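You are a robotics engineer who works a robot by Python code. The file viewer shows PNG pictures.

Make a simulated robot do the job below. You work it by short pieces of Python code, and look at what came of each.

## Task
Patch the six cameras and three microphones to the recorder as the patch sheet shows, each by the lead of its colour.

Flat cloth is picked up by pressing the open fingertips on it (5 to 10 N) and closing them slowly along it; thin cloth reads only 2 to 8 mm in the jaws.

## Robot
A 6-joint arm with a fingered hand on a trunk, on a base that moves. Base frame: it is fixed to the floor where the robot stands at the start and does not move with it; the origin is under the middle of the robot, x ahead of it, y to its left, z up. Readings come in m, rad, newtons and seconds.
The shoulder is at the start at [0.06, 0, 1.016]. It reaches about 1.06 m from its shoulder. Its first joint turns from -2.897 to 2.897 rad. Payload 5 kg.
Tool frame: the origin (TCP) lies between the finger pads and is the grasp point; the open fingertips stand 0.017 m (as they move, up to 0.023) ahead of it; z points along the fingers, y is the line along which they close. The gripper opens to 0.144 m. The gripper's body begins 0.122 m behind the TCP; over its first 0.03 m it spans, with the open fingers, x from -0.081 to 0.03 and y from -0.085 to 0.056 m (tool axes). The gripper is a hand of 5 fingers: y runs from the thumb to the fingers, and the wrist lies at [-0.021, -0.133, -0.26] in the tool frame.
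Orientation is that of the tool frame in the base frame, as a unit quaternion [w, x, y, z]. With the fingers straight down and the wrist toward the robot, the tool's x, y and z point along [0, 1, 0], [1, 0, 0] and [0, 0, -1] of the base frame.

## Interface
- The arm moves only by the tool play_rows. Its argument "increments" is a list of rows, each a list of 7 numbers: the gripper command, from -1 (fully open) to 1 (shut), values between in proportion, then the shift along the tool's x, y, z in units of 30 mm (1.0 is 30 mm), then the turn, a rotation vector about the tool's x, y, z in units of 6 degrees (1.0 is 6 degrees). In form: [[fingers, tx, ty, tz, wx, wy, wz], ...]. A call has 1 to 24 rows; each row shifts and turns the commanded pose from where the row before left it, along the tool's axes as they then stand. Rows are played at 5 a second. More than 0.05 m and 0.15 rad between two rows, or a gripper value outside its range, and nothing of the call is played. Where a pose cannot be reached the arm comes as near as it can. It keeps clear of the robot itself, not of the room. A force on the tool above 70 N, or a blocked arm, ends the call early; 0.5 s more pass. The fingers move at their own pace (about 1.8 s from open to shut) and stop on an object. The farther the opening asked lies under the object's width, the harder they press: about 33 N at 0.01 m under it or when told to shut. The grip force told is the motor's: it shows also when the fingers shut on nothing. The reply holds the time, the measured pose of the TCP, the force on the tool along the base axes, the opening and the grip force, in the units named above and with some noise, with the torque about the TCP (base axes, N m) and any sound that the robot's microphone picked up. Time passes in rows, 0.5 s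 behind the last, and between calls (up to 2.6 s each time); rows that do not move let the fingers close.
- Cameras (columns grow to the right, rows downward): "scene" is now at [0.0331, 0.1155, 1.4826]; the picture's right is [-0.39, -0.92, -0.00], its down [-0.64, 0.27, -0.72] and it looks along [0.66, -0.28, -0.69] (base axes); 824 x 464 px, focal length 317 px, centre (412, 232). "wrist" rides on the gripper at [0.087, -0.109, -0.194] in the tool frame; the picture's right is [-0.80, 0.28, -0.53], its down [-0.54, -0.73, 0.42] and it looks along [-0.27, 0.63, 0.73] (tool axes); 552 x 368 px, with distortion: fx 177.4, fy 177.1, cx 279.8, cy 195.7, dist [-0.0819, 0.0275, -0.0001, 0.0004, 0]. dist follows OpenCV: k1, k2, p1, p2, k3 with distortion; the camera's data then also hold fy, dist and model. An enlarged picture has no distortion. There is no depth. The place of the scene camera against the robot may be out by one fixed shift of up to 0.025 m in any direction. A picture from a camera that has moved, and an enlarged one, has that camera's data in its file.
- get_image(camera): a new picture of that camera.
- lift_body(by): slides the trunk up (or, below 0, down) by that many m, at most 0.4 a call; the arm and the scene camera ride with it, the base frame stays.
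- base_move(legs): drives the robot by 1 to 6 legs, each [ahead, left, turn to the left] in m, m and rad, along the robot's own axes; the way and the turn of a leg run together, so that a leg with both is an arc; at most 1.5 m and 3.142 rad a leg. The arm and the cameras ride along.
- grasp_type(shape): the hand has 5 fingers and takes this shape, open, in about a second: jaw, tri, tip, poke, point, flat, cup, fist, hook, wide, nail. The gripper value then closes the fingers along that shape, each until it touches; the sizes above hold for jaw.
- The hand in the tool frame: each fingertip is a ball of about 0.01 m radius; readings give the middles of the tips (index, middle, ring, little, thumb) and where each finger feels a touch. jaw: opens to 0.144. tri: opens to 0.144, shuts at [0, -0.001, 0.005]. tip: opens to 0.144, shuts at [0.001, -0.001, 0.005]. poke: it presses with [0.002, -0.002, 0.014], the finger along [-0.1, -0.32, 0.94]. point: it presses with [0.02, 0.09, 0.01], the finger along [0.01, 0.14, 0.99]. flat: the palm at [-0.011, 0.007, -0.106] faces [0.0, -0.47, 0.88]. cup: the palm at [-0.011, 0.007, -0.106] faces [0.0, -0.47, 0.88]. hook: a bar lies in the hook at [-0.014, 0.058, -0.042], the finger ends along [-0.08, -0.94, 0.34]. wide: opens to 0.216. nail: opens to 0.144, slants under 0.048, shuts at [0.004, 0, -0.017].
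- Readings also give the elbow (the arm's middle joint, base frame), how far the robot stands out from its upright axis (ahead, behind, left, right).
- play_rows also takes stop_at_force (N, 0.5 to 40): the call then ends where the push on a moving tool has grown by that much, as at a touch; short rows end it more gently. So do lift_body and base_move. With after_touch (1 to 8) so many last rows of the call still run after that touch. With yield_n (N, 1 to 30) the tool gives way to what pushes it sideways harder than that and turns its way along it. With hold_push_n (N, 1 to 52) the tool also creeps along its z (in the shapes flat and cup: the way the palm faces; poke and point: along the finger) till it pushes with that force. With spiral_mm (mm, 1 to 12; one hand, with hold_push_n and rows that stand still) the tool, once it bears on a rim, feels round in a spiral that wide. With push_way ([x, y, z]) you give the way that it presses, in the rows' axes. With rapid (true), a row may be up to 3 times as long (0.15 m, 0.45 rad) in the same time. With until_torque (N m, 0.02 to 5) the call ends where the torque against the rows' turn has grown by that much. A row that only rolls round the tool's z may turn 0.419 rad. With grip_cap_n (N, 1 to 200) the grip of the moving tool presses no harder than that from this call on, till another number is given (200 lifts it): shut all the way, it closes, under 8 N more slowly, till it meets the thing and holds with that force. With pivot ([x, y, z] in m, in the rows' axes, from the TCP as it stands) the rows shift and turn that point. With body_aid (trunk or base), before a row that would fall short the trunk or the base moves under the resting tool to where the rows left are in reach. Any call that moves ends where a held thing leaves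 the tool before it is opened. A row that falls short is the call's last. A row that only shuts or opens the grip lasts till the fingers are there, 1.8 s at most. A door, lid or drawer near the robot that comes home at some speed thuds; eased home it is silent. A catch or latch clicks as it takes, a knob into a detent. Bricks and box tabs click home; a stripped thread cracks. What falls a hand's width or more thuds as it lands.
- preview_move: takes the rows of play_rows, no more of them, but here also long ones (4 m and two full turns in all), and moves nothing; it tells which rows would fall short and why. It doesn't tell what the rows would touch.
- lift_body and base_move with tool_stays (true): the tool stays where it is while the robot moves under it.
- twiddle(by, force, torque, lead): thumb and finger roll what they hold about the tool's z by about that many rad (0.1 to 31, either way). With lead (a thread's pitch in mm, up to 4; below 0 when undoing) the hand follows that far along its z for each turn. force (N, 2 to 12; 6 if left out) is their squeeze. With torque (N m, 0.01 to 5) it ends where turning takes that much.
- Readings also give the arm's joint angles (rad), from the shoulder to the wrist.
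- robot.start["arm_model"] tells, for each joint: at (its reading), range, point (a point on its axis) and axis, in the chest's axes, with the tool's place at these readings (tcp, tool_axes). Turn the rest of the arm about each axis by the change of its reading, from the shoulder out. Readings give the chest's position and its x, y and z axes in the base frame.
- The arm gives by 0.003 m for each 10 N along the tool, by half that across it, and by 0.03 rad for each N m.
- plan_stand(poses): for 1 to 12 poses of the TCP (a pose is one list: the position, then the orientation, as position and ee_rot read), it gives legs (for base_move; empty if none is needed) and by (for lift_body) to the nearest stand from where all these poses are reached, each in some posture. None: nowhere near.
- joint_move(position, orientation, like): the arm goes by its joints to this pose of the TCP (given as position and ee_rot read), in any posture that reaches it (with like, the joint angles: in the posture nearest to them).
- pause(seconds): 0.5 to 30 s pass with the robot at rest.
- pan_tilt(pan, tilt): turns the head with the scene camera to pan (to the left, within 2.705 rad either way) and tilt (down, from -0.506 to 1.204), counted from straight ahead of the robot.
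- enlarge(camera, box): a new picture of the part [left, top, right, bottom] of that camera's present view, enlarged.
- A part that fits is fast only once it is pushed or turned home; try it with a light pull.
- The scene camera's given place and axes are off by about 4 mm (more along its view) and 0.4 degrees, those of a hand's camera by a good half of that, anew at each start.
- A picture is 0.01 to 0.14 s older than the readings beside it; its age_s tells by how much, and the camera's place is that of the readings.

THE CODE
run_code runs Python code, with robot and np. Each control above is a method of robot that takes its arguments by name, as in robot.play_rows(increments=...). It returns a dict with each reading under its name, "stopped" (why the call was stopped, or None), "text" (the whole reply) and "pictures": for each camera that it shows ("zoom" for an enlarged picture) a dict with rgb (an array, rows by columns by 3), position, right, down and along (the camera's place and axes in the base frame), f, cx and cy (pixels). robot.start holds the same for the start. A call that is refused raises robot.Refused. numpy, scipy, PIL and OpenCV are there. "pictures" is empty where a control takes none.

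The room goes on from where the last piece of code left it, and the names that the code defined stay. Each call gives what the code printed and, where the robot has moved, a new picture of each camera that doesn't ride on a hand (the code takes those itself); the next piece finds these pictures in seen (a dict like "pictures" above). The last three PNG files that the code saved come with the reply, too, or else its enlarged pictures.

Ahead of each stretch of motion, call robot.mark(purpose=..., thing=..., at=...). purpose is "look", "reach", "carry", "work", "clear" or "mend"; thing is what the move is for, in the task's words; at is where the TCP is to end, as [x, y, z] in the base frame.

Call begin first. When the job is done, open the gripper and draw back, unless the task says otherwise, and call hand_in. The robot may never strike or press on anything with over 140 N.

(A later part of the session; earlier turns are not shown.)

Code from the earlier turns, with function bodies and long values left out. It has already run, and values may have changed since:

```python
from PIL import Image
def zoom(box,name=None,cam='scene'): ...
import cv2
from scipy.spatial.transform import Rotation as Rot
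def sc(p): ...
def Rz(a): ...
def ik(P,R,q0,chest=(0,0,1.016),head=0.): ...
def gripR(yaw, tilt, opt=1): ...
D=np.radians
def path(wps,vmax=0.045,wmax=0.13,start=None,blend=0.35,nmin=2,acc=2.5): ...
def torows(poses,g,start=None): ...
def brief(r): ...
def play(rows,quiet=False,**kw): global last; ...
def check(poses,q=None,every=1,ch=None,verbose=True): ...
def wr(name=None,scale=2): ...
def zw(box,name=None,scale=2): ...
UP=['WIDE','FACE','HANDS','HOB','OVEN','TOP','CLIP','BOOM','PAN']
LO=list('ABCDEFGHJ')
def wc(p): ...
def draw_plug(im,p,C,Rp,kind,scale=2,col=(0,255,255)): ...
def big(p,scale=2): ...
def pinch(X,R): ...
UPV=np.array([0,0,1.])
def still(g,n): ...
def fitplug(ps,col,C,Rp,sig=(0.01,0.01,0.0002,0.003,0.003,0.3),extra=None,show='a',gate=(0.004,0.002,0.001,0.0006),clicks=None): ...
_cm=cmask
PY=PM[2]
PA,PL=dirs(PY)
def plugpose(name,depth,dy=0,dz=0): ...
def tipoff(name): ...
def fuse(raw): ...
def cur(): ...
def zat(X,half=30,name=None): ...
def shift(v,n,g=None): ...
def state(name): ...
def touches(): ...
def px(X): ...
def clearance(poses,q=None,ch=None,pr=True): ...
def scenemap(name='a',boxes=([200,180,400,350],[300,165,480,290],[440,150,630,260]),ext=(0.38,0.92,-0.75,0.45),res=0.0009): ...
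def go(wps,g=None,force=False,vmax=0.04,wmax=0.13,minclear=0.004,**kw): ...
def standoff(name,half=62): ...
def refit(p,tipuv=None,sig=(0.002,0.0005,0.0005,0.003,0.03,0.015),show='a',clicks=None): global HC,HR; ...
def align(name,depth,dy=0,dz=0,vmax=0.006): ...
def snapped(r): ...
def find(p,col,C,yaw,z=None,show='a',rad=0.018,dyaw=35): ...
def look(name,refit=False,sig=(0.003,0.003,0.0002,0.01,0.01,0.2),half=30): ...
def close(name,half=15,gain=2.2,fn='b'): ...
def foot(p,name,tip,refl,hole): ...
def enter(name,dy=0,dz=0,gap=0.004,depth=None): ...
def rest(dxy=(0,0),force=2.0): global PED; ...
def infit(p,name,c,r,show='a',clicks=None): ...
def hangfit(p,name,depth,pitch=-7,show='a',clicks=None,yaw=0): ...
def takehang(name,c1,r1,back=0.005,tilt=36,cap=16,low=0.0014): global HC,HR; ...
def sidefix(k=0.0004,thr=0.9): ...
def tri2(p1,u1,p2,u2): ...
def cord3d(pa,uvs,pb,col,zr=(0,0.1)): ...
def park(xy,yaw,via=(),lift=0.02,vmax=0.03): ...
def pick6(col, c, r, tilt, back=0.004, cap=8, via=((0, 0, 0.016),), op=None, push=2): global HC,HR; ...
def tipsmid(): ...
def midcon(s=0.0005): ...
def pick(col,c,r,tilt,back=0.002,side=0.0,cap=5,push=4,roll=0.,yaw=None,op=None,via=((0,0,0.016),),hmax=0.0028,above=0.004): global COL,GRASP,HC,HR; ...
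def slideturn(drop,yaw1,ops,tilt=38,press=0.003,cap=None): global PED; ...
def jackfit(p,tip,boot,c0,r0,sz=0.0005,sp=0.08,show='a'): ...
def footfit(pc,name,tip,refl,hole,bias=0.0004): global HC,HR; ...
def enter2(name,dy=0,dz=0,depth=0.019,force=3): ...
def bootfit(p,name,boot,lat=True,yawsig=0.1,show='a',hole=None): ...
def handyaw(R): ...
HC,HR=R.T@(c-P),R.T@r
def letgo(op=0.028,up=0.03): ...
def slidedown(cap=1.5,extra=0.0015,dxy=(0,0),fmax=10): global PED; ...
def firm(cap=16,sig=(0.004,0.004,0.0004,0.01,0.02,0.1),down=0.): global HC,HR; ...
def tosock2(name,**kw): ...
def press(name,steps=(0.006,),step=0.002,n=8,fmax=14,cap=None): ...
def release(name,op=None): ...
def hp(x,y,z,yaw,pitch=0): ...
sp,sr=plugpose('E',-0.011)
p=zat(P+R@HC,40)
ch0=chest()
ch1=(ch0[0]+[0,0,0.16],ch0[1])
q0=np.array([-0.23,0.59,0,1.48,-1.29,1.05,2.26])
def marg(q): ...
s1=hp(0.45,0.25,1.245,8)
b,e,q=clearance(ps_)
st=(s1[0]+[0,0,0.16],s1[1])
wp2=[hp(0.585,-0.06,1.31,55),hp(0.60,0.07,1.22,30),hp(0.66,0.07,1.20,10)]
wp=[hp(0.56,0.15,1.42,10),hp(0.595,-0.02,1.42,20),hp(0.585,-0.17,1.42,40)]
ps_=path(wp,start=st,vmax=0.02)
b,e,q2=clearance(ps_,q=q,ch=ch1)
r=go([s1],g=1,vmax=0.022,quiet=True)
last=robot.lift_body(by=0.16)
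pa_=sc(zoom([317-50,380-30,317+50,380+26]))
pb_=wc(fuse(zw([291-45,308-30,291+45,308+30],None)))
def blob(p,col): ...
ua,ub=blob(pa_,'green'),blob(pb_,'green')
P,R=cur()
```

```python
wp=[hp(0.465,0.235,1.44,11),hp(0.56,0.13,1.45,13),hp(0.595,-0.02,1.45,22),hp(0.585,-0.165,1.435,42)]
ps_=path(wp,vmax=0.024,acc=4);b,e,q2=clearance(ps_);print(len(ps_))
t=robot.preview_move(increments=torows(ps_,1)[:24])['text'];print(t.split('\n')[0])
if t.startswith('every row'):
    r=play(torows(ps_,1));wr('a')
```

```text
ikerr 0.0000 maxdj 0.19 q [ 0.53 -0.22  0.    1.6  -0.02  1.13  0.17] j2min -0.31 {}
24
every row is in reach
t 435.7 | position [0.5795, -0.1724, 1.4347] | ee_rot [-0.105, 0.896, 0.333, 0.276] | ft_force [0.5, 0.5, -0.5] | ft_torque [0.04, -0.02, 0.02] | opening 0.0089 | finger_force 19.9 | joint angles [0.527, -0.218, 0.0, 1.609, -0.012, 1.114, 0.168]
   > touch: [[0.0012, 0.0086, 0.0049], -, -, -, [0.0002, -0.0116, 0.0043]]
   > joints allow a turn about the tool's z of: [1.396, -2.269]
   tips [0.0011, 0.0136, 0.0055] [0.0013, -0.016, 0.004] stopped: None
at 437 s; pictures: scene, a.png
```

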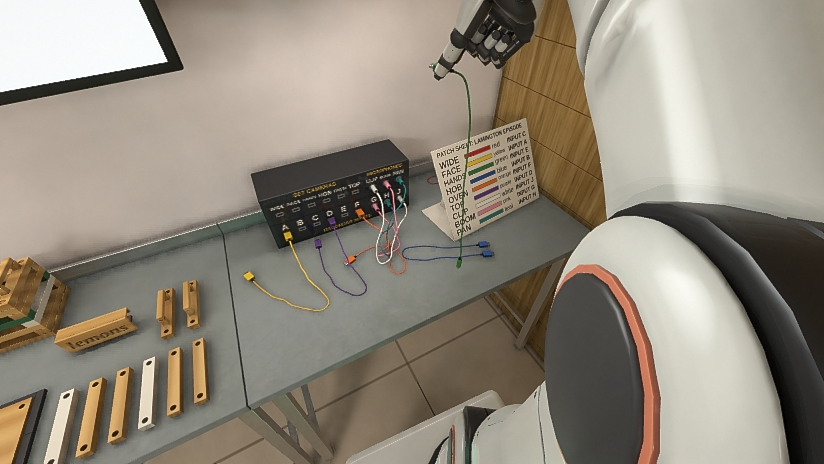

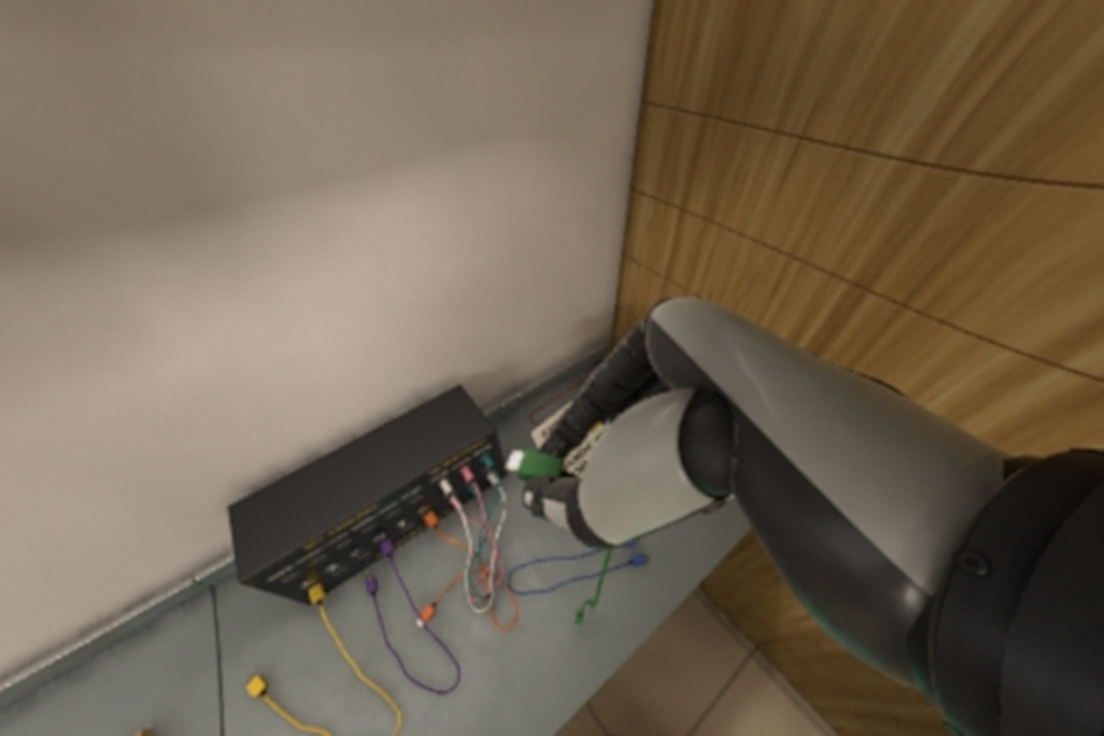

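```python
robot.mark(purpose='carry',thing='green plug to E, its cord paid out on the table',at=list(map(float,sp)))
wp=[hp(0.592,-0.15,1.395,43),hp(0.61,-0.07,1.335,38),hp(0.62,0.04,1.25,22),hp(0.66,0.07,1.19,10)]
ps_=path(wp,vmax=0.022,acc=2.5);b,e,q2=clearance(ps_);print(len(ps_))
t=robot.preview_move(increments=torows(ps_,1)[:24])['text'];print(t.split('\n')[0])
if t.startswith('every row'):
    r=play(torows(ps_,1));wr('a')
    ps=scenemap('c',boxes=([220,220,420,380],[320,190,520,320]))
```

```text
ikerr 0.0000 maxdj 0.18 q [-0.4   0.04  0.    1.94 -1.27  1.19  2.17] j2min -0.32 {}
19
every row is in reach
t 442.6 | position [0.651, 0.0705, 1.1937] | ee_rot [-0.028, 0.954, 0.075, 0.289] | ft_force [0.9, 0.6, -0.1] | ft_torque [0.04, 0.0, 0.0] | opening 0.0104 | finger_force 14.7 | joint angles [-0.398, 0.037, 0.0, 1.937, -1.26, 1.189, 2.149]
   > touch: [[0.0022, 0.0086, 0.0062], -, -, -, [-0.0008, -0.0108, 0.0036]]
   > joints allow a turn about the tool's z of: [2.269, -1.222]
   tips [0.0033, 0.0141, 0.0065] [-0.0021, -0.0169, 0.0028] stopped: None
at 444 s; pictures: scene, a.png, c.png
```

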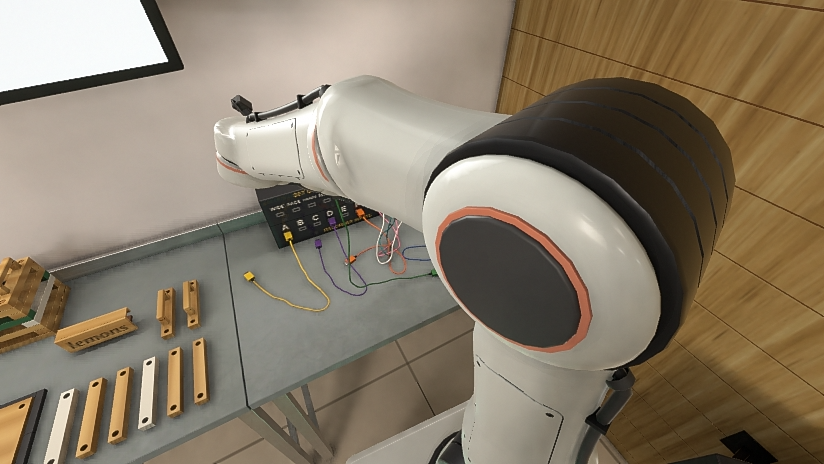

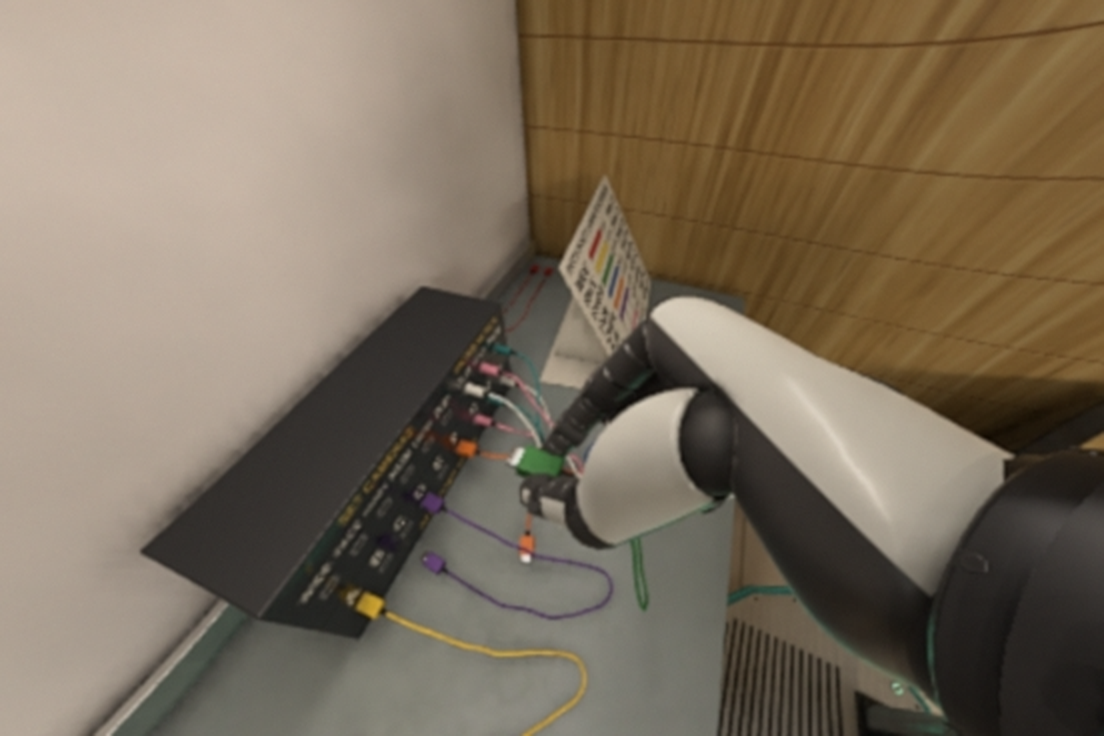

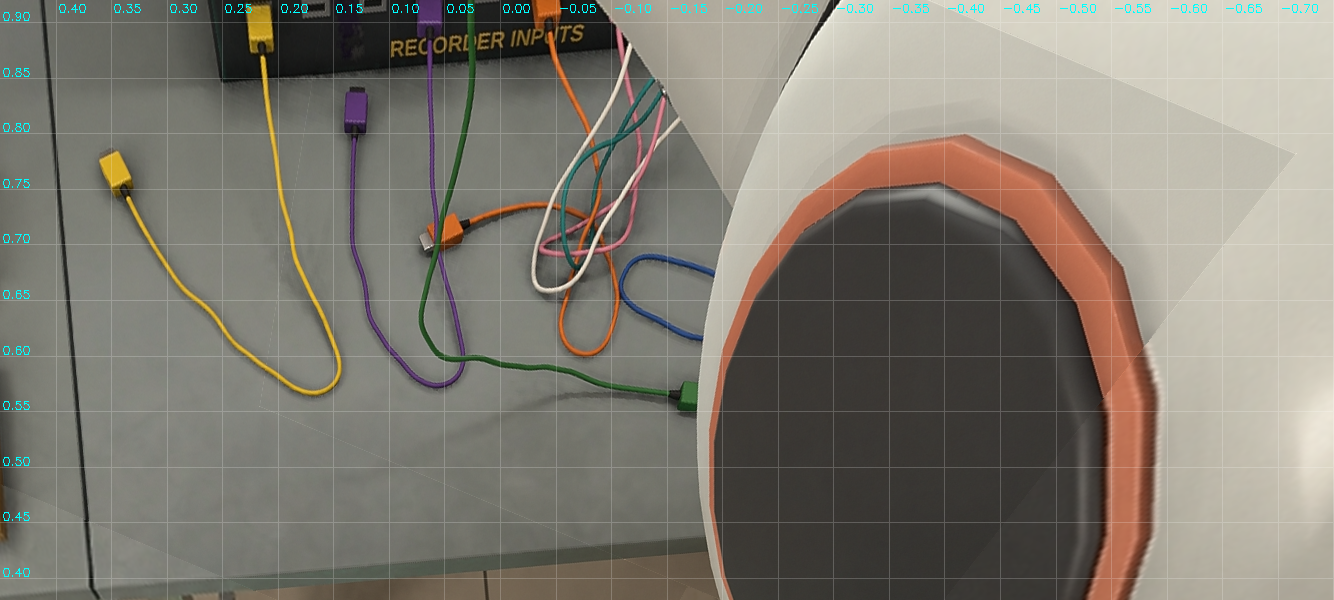

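```python
last=robot.lift_body(by=-0.16);brief(last)
sp,sr=plugpose('E',-0.011)
r=go([hp(0.76,0.025,0.99,5),(sp+0.02*UPV-PA*0.014,sr),(sp+0.005*UPV-PA*0.004,sr),(sp,sr)],vmax=0.03,quiet=True,grip_cap_n=22);print(r['stopped']);state('E')
p,c,r=standoff('E')
c,r=refit(p,sig=(0.002,0.001,0.0004,0.04,0.02,0.1),show='b');print(tipoff('E').round(1),Rot.from_matrix(Rz(PY).T@r).as_euler('ZYX',degrees=True).round(1))
```

```text
t 447.0 | position [0.6522, 0.0697, 1.035] | ee_rot [-0.026, 0.953, 0.075, 0.292] | ft_force [-0.2, 0.2, -0.7] | ft_torque [0.0, 0.01, 0.0] | opening 0.0116 | finger_force 15.2 | joint angles [-0.401, 0.038, 0.0, 1.95, -1.274, 1.18, 2.175]
   > touch: [[0.0022, 0.009, 0.0058], -, -, -, [0.0012, -0.0103, 0.0049]]
   tips [0.001, 0.0142, 0.0059] [0.0008, -0.0181, 0.0045] stopped: None
ikerr 0.0000 maxdj 0.07 q [-0.22  0.6   0.    1.47 -1.29  1.04  2.25] j2min 0.07 {'panel': (0.028, 'itip', 9)}
None
pinch-socket [-38.1  -0.4  -3.1] F [-0.1 -0.1 -0.1] T [-0.03, 0.01, -0.01] grip 9.6 op 0.0104 tips [0.001  0.0142 0.0059] [ 0.0008 -0.0181  0.0045] []
Traceback (most recent call last):
  File "code216", line 4, in <module>
    p,c,r=standoff('E')
          ~~~~~~~~^^^^^
  File "code74", line 10, in standoff
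    pz=zat(sockpos(PM,name)+0.04*UPV-0.025*PL,half);fitpanel(pz,name,span=(-0.07,0.14),show='c')
                                                    ~~~~~~~~^^^^^^^^^^^^^^^^^^^^^^^^^^^^^^^^^^^^
  File "code47", line 27, in fitpanel
    u0=uz(name)[0];i=np.where((TU>u0+span[0])&(TU<u0+span[1]))[0];sl=(slice(None),slice(i[0],i[-1]));T=np.clip(TF[sl],-25,25)
       ~~^^^^^^
  File "code47", line 6, in uz
    def uz(n): col=names.index(n)%9;return [PM0[5]*col+(PM0[6] if col>5 else 0),PM0[4] if n in UP else PM0[3]]
                   ~~~~~~~~~~~^^^
ValueError: 'E' is not in list
at 450 s; pictures: scene, 791_zoom.png
```

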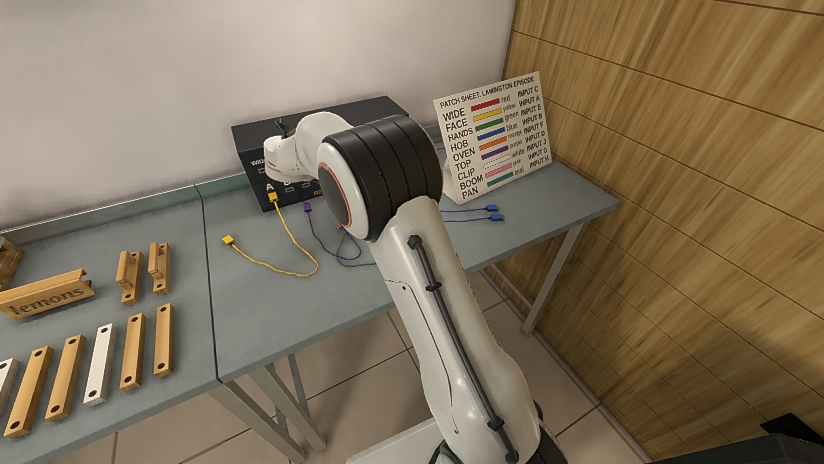

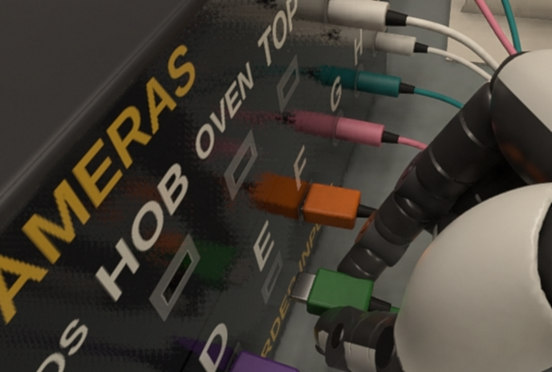

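```python
names=UP+LO
p,c,r=standoff('E')
c,r=refit(p,sig=(0.002,0.001,0.0004,0.04,0.02,0.1),show='b');print(tipoff('E').round(1),Rot.from_matrix(Rz(PY).T@r).as_euler('ZYX',degrees=True).round(1))
```

```text
panel fit at E back 0.3 left -0.6 mm, yaw 5.15 deg, corr 0.67
tip-socket mm [-11.5  -0.1  -2.2]
green centre [0.8361 0.0172 0.9137] yaw,pitch(down+),roll [ 5.  -1.8 -1.1] n [518] rms mm [0.21] moved mm [0.1 0.4 0.1]
[-11.3   0.3  -1.3] [-0.1 -1.8 -1.1]
at 450 s; pictures: c.png, a.png, b.png
```

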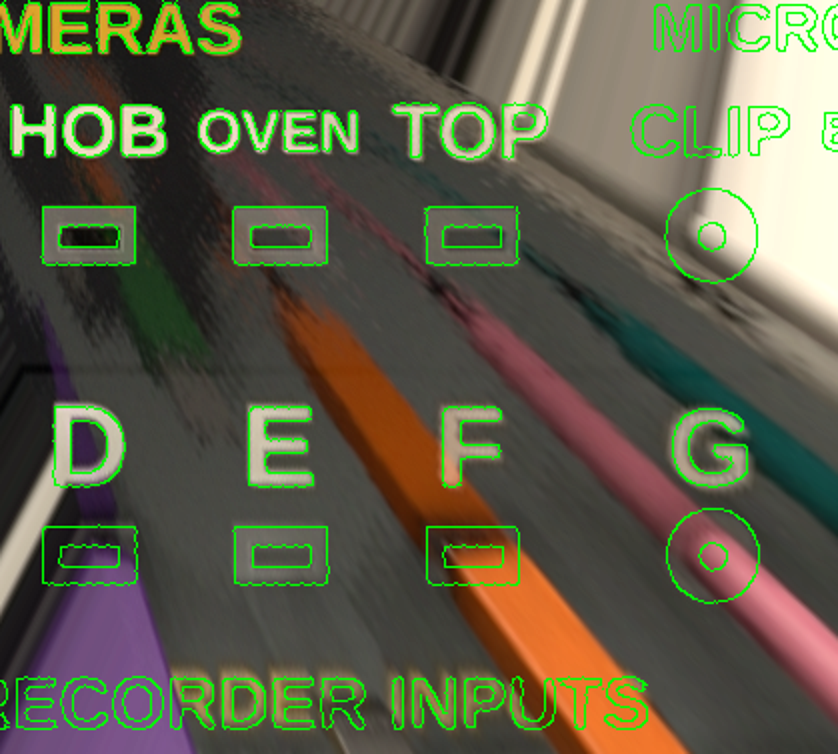

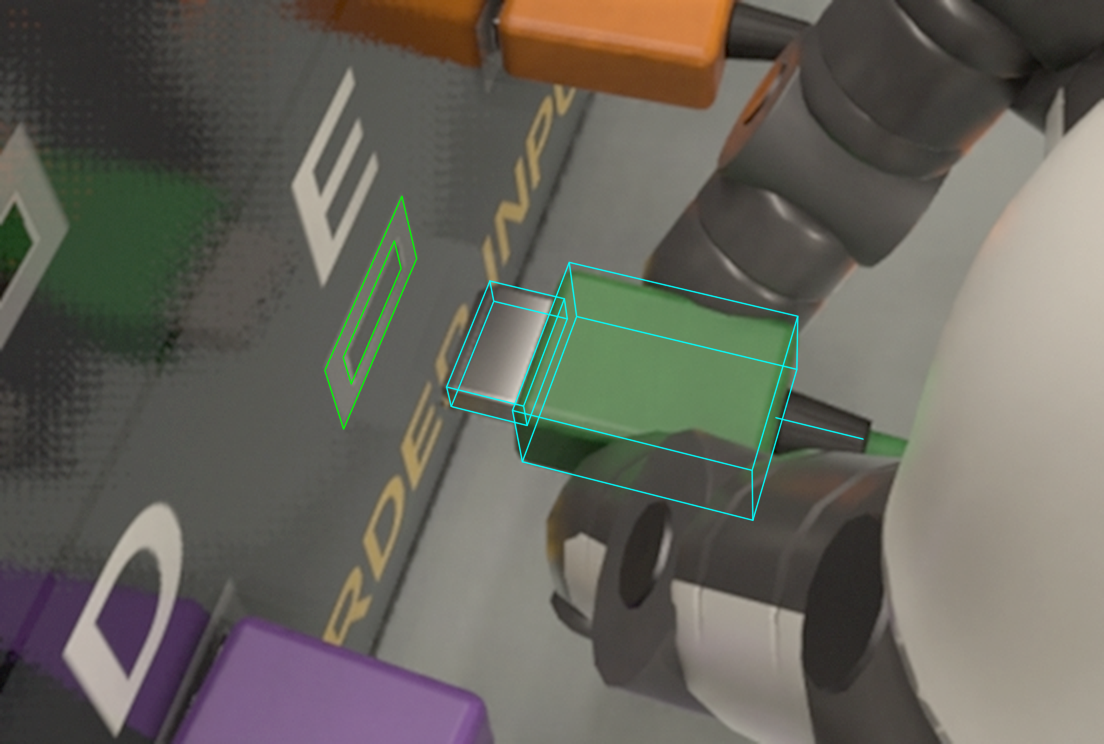

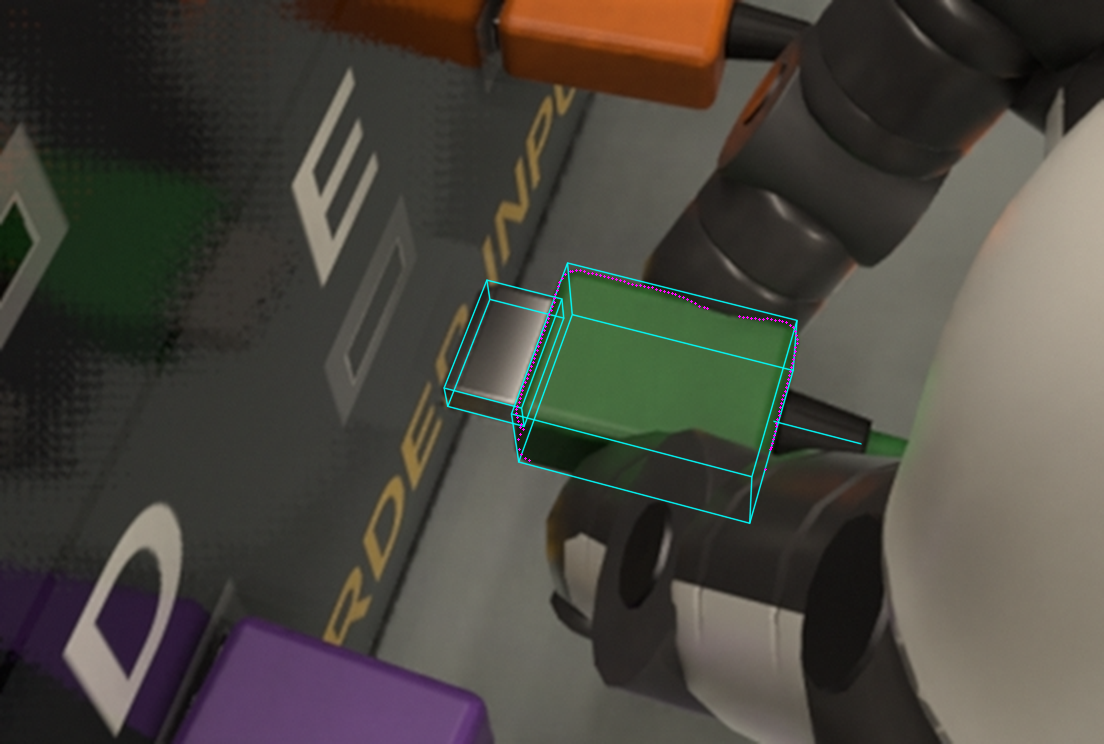

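```python
robot.mark(purpose='work',thing='green plug into E',at=list(map(float,plugpose('E',0.009)[0])))
align('E',-0.0035);p,c,r=look('E');pc=close('E')
```

```text
tip [-5.1  1.   0.7]
tip-socket mm [-5.3  1.   1.7]
at 451 s; pictures: scene, a.png, b.png
```

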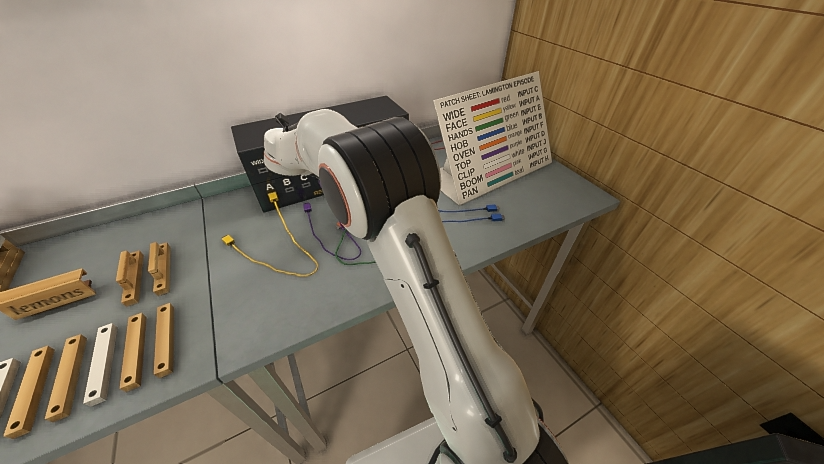

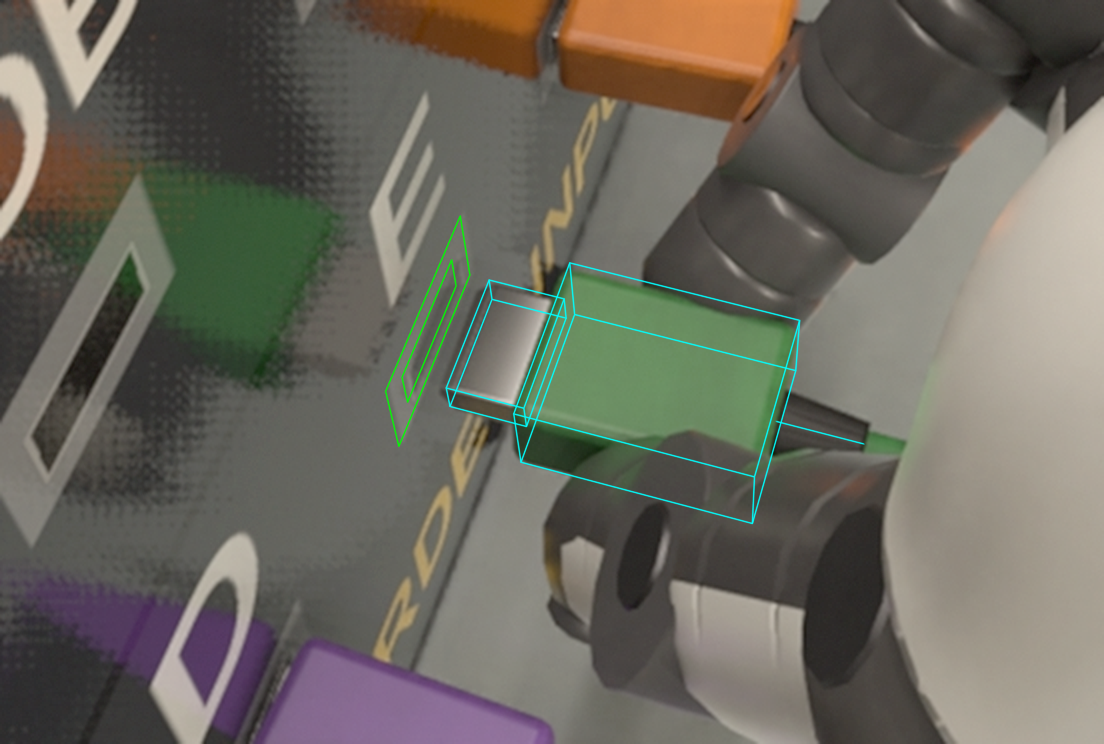

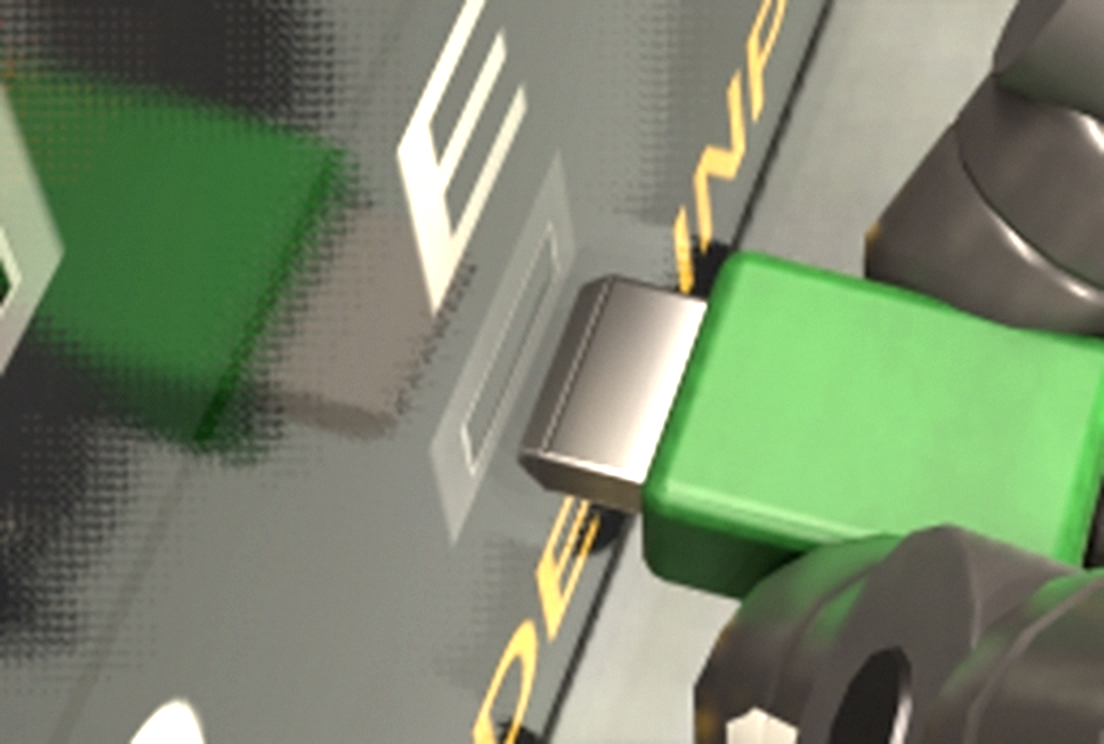

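```python
e=foot(pc,'E',(555,372),(435,342),(510,350))
r=enter('E',-0.0011,-0.0015,gap=0.0045);pc=close('E',half=22,gain=1.8)
```

```text
foot-hole mm [0.  2.1 2.7]
True [ 1.1 -0.8 -1.4]
pinch-socket [-26.4  -0.9  -1.9] F [-0.9  0.1 -0.4] T [0.01, 0.01, 0.01] grip 13.7 op 0.01 tips [0.0016 0.0145 0.0059] [ 0.0002 -0.0169  0.0041] []
at 452 s; pictures: scene, b.png
```

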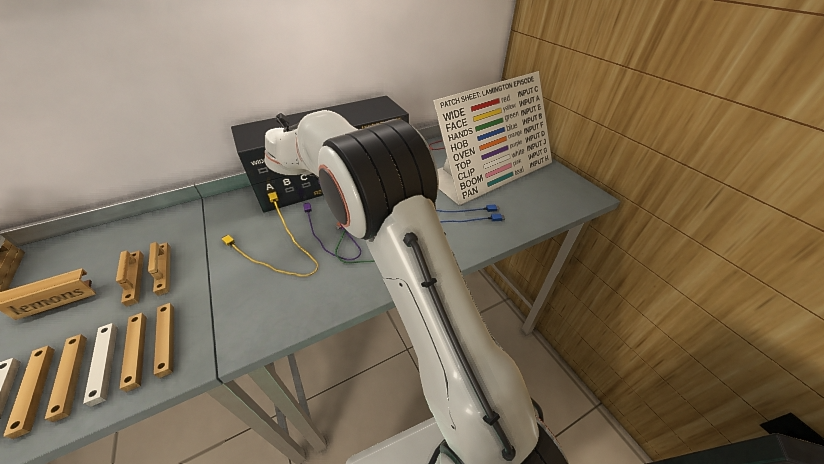

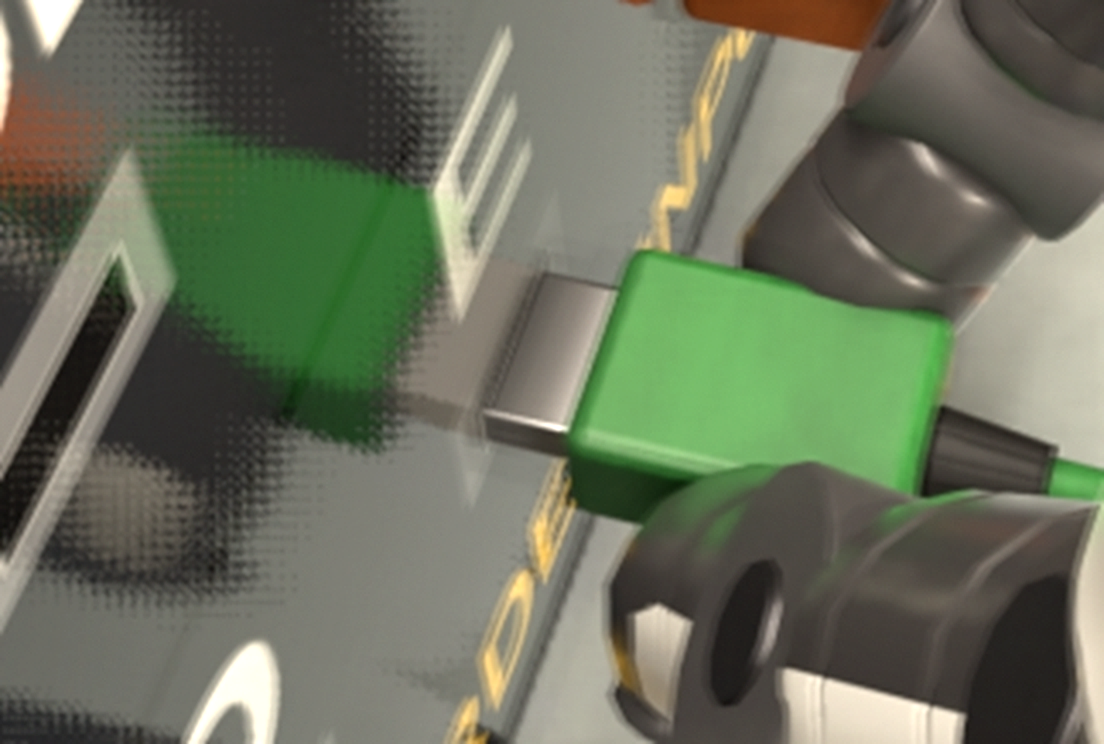

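```python
r_=play(shift(PA*0.005+PL*0.001+UPV*0.0004,2),quiet=True,grip_cap_n=24);state('E');print(tipoff('E').round(1),snapped(r_));pc=close('E',half=22,gain=1.8)
```

```text
pinch-socket [-24.5   0.   -1.8] F [-8.  -0.2 -0.3] T [-0.03, 0.0, -0.02] grip 24.2 op 0.0107 tips [0.0011 0.016  0.0064] [-0.0002 -0.0167  0.0044] []
[ 3.   0.  -1.3] False
at 453 s; pictures: scene, b.png
```

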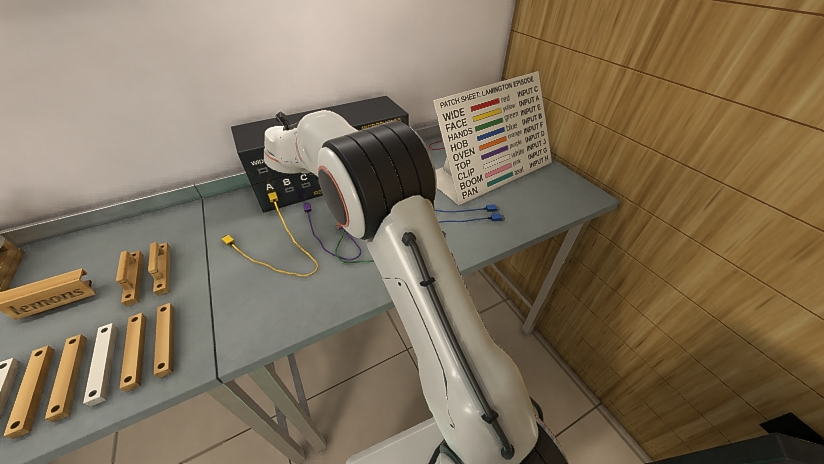

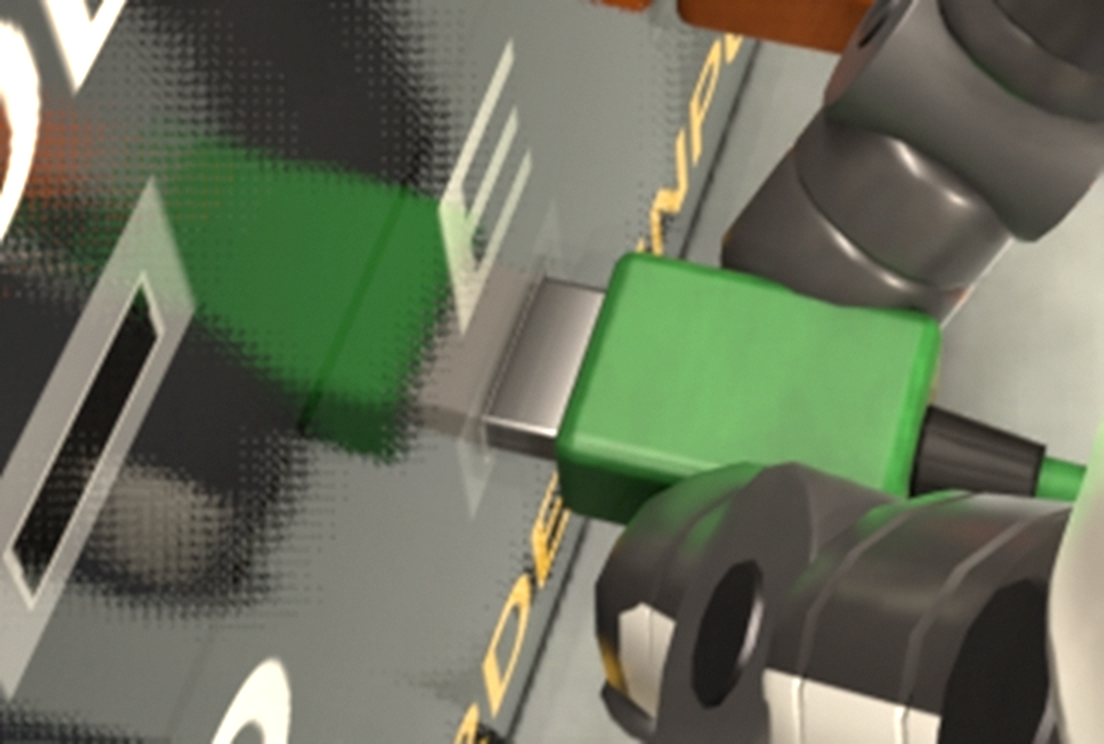

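```python
ok=press('E',(0.005,),step=0.002,n=3,fmax=14);print(tipoff('E').round(1));pc=close('E',half=22,gain=1.8)
```

```text
pinch-socket [-18.1  -1.3   0.2] F [-4.  -3.5  3.2] T [0.01, -0.06, -0.04] grip 24.1 op 0.0099 tips [0.0011 0.016  0.0064] [-0.006  -0.0165  0.0028] []
pinch-socket [-17.3  -2.    2.3] F [-6.2 -5.4  2.6] T [-0.03, 0.0, -0.1] grip 23.4 op 0.0108 tips [0.0028 0.0145 0.0059] [-0.0085 -0.0148  0.0025] []
pinch-socket [-15.6  -3.2   1.1] F [-6.2 -3.9  1.3] T [0.0, -0.01, -0.13] grip 23.7 op 0.0108 tips [0.0016 0.0146 0.0056] [-0.0103 -0.0158  0.0023] []
pinch-socket [-13.5  -4.6   2.3] F [-8.3 -4.8  0.8] T [0.01, -0.01, -0.13] grip 24.0 op 0.0104 tips [0.001  0.0133 0.0063] [-0.0124 -0.0153  0.0017] []
NO SNAP
[13.9 -4.7  2.8]
at 455 s; pictures: scene, b.png
```

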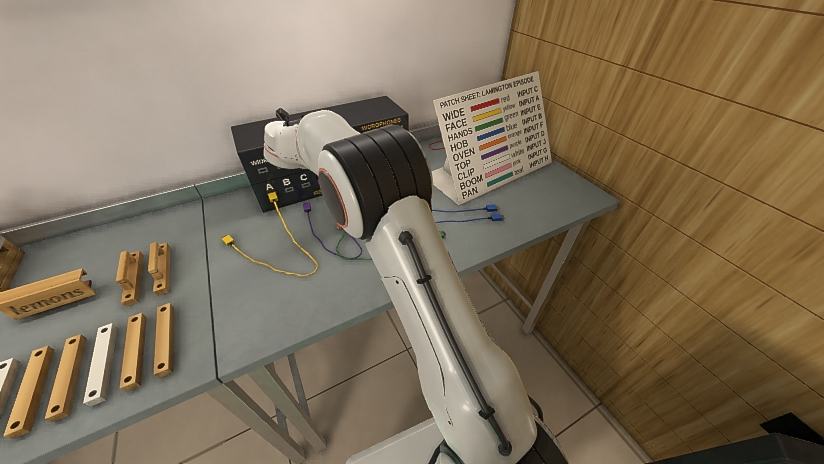

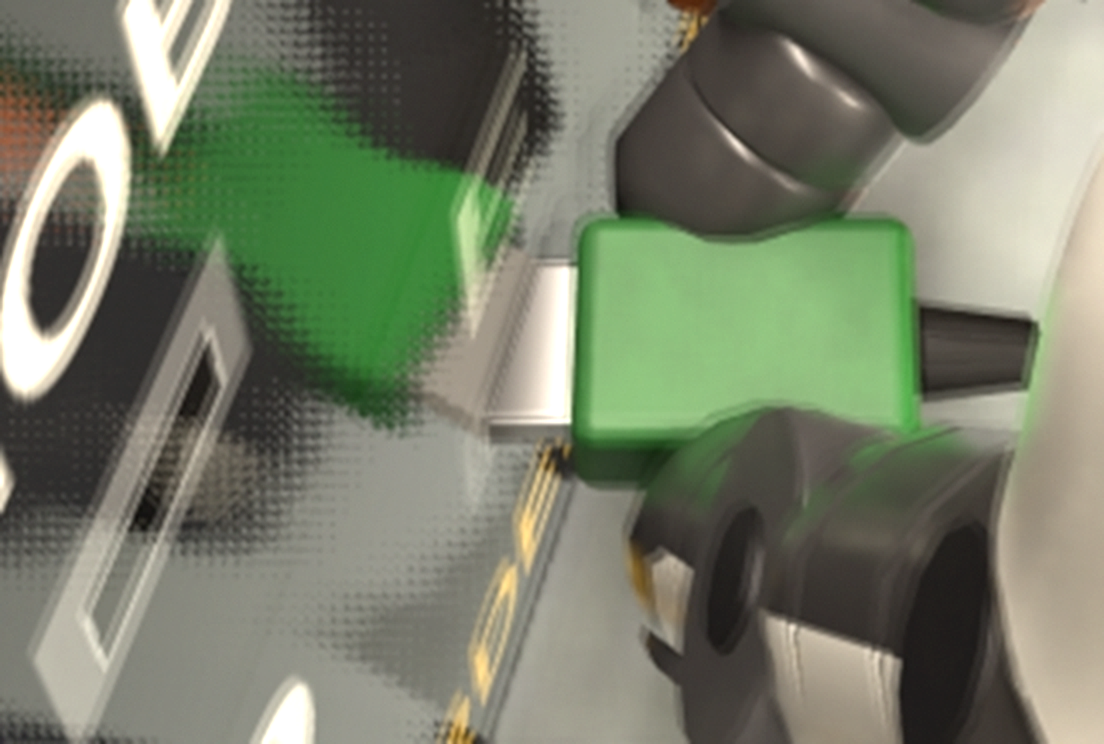

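```python
robot.mark(purpose='mend',thing='green plug slewed in the mouth of E',at=list(map(float,plugpose('E',0.003)[0])))
r_=play(shift(-PA*0.010+PL*0.0045-UPV*0.002,4),quiet=True);state('E');print(tipoff('E').round(1));pc=close('E',half=24,gain=1.8);touches()
```

```text
pinch-socket [-20.2   0.    0.8] F [ 0.4 -0.3 -0.3] T [0.01, 0.02, -0.01] grip 11.1 op 0.0084 tips [0.0024 0.0115 0.0058] [-0.0097 -0.0197  0.0039] []
[7.3 0.  1.3]
   tips [[0.852, 0.0054, 0.9158], [0.8386, 0.0359, 0.9117]] touch [(0, [0.8502, 0.0105, 0.9144]), (4, [0.8407, 0.0293, 0.9124])]
at 457 s; pictures: scene, b.png
```

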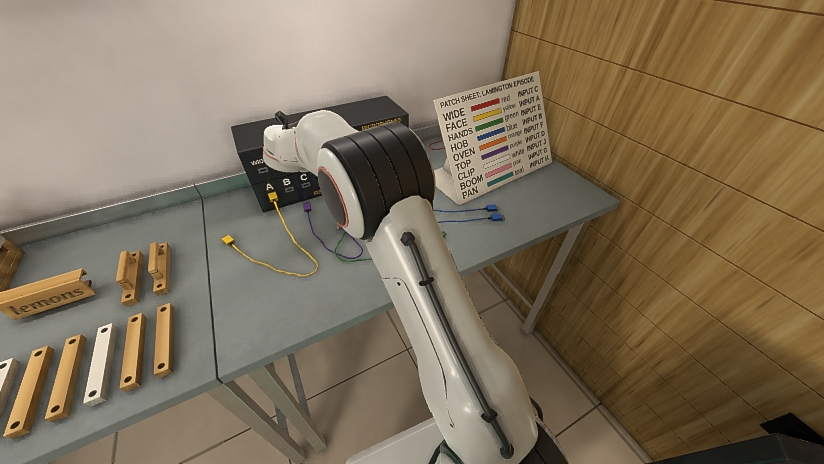

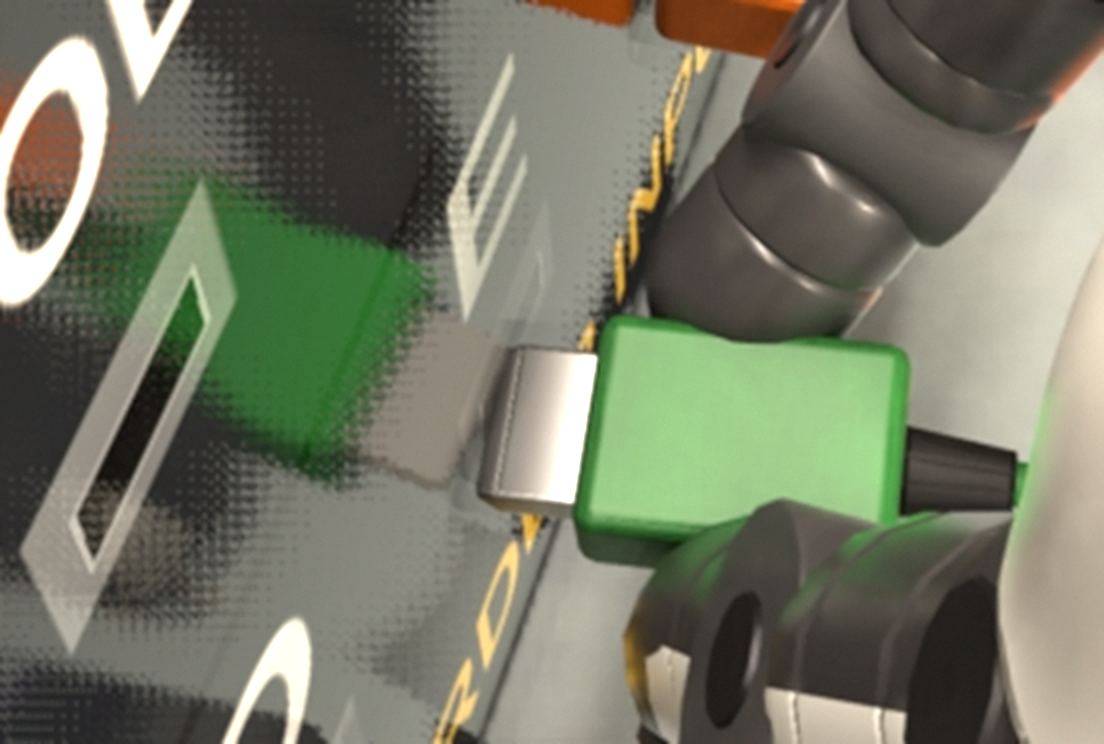

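```python
r_=play(shift(-PA*0.009,2),quiet=True);state('E')
r_=play(still(1,2),grip_cap_n=4,quiet=True);state('E');touches()
P,R=cur();p=zat(P+R@HC,30);im=big(p);im=np.clip(255*(im/255.)**0.7,0,255).astype(np.uint8);draw_plug(im,p,P+R@HC,R@HR,'h');Image.fromarray(im).save('a.png')
```

```text
pinch-socket [-30.5   1.1   0.7] F [ 0.7 -0.1  1.1] T [0.02, -0.02, -0.01] grip 10.7 op 0.0104 tips [0.0024 0.0115 0.0058] [-0.01   -0.0196  0.0037] []
pinch-socket [-32.3   1.    0.5] F [ 0.3 -0.8 -0.8] T [-0.05, 0.03, -0.05] grip 2.8 op 0.0106 tips [0.0006 0.0158 0.0058] [-0.0034 -0.0207  0.0036] []
   tips [[0.8388, 0.0012, 0.915], [0.8318, 0.0373, 0.9157]] touch [(0, [0.8399, 0.0084, 0.916]), (4, [0.8327, 0.0288, 0.9144])]
at 460 s; pictures: scene, a.png
```

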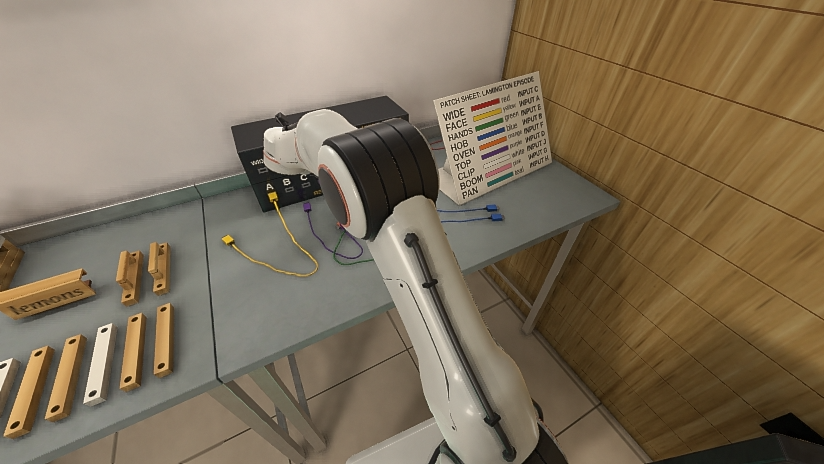

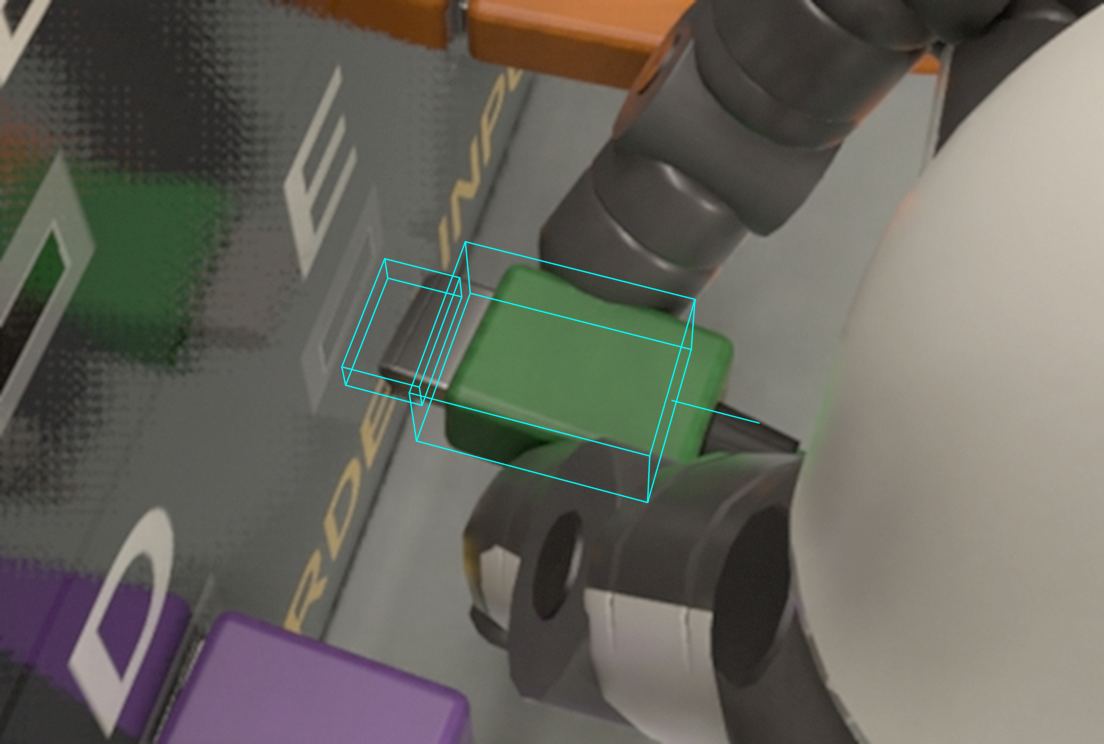

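```python
P,R=cur();c0=P+R@HC-0.0045*PA;r0=Rz(D(-7))@R@HR
c,r=fitplug(p,'green',c0,r0,sig=(0.003,0.001,0.0006,0.04,0.04,0.15),extra=midcon(0.001),gate=(0.003,0.0015,0.0007),show='b');HC,HR=R.T@(c-P),R.T@r
print('tips in plug',((np.array(last['fingertips'])[[0,4]]@R.T+P-c)@r*1000).round(1))
pp=zat(np.array([0.816,0.128,0.866]),35);puL=find(pp,'purple',np.array([0.816,0.128,0]),0.0,show='a',rad=0.012,dyaw=15)
```

```text
green centre [0.8381 0.0194 0.9164] yaw,pitch(down+),roll [ 0.4 -1.9  1.7] n [443] rms mm [0.25] moved mm [-0.2  1.8 -0.7]
tips in plug [[  0.8 -18.5  -0.5]
 [ -6.   17.6  -0.7]]
   coarse score 0.14 moved mm [2.  0.6 0. ]
purple centre [0.818  0.1286 0.8661] yaw,pitch(down+),roll [-4.2  0.  -0. ] n [755] rms mm [0.24] moved mm [-0.   0.1  0.1]
at 460 s; pictures: b.png, a.png
```

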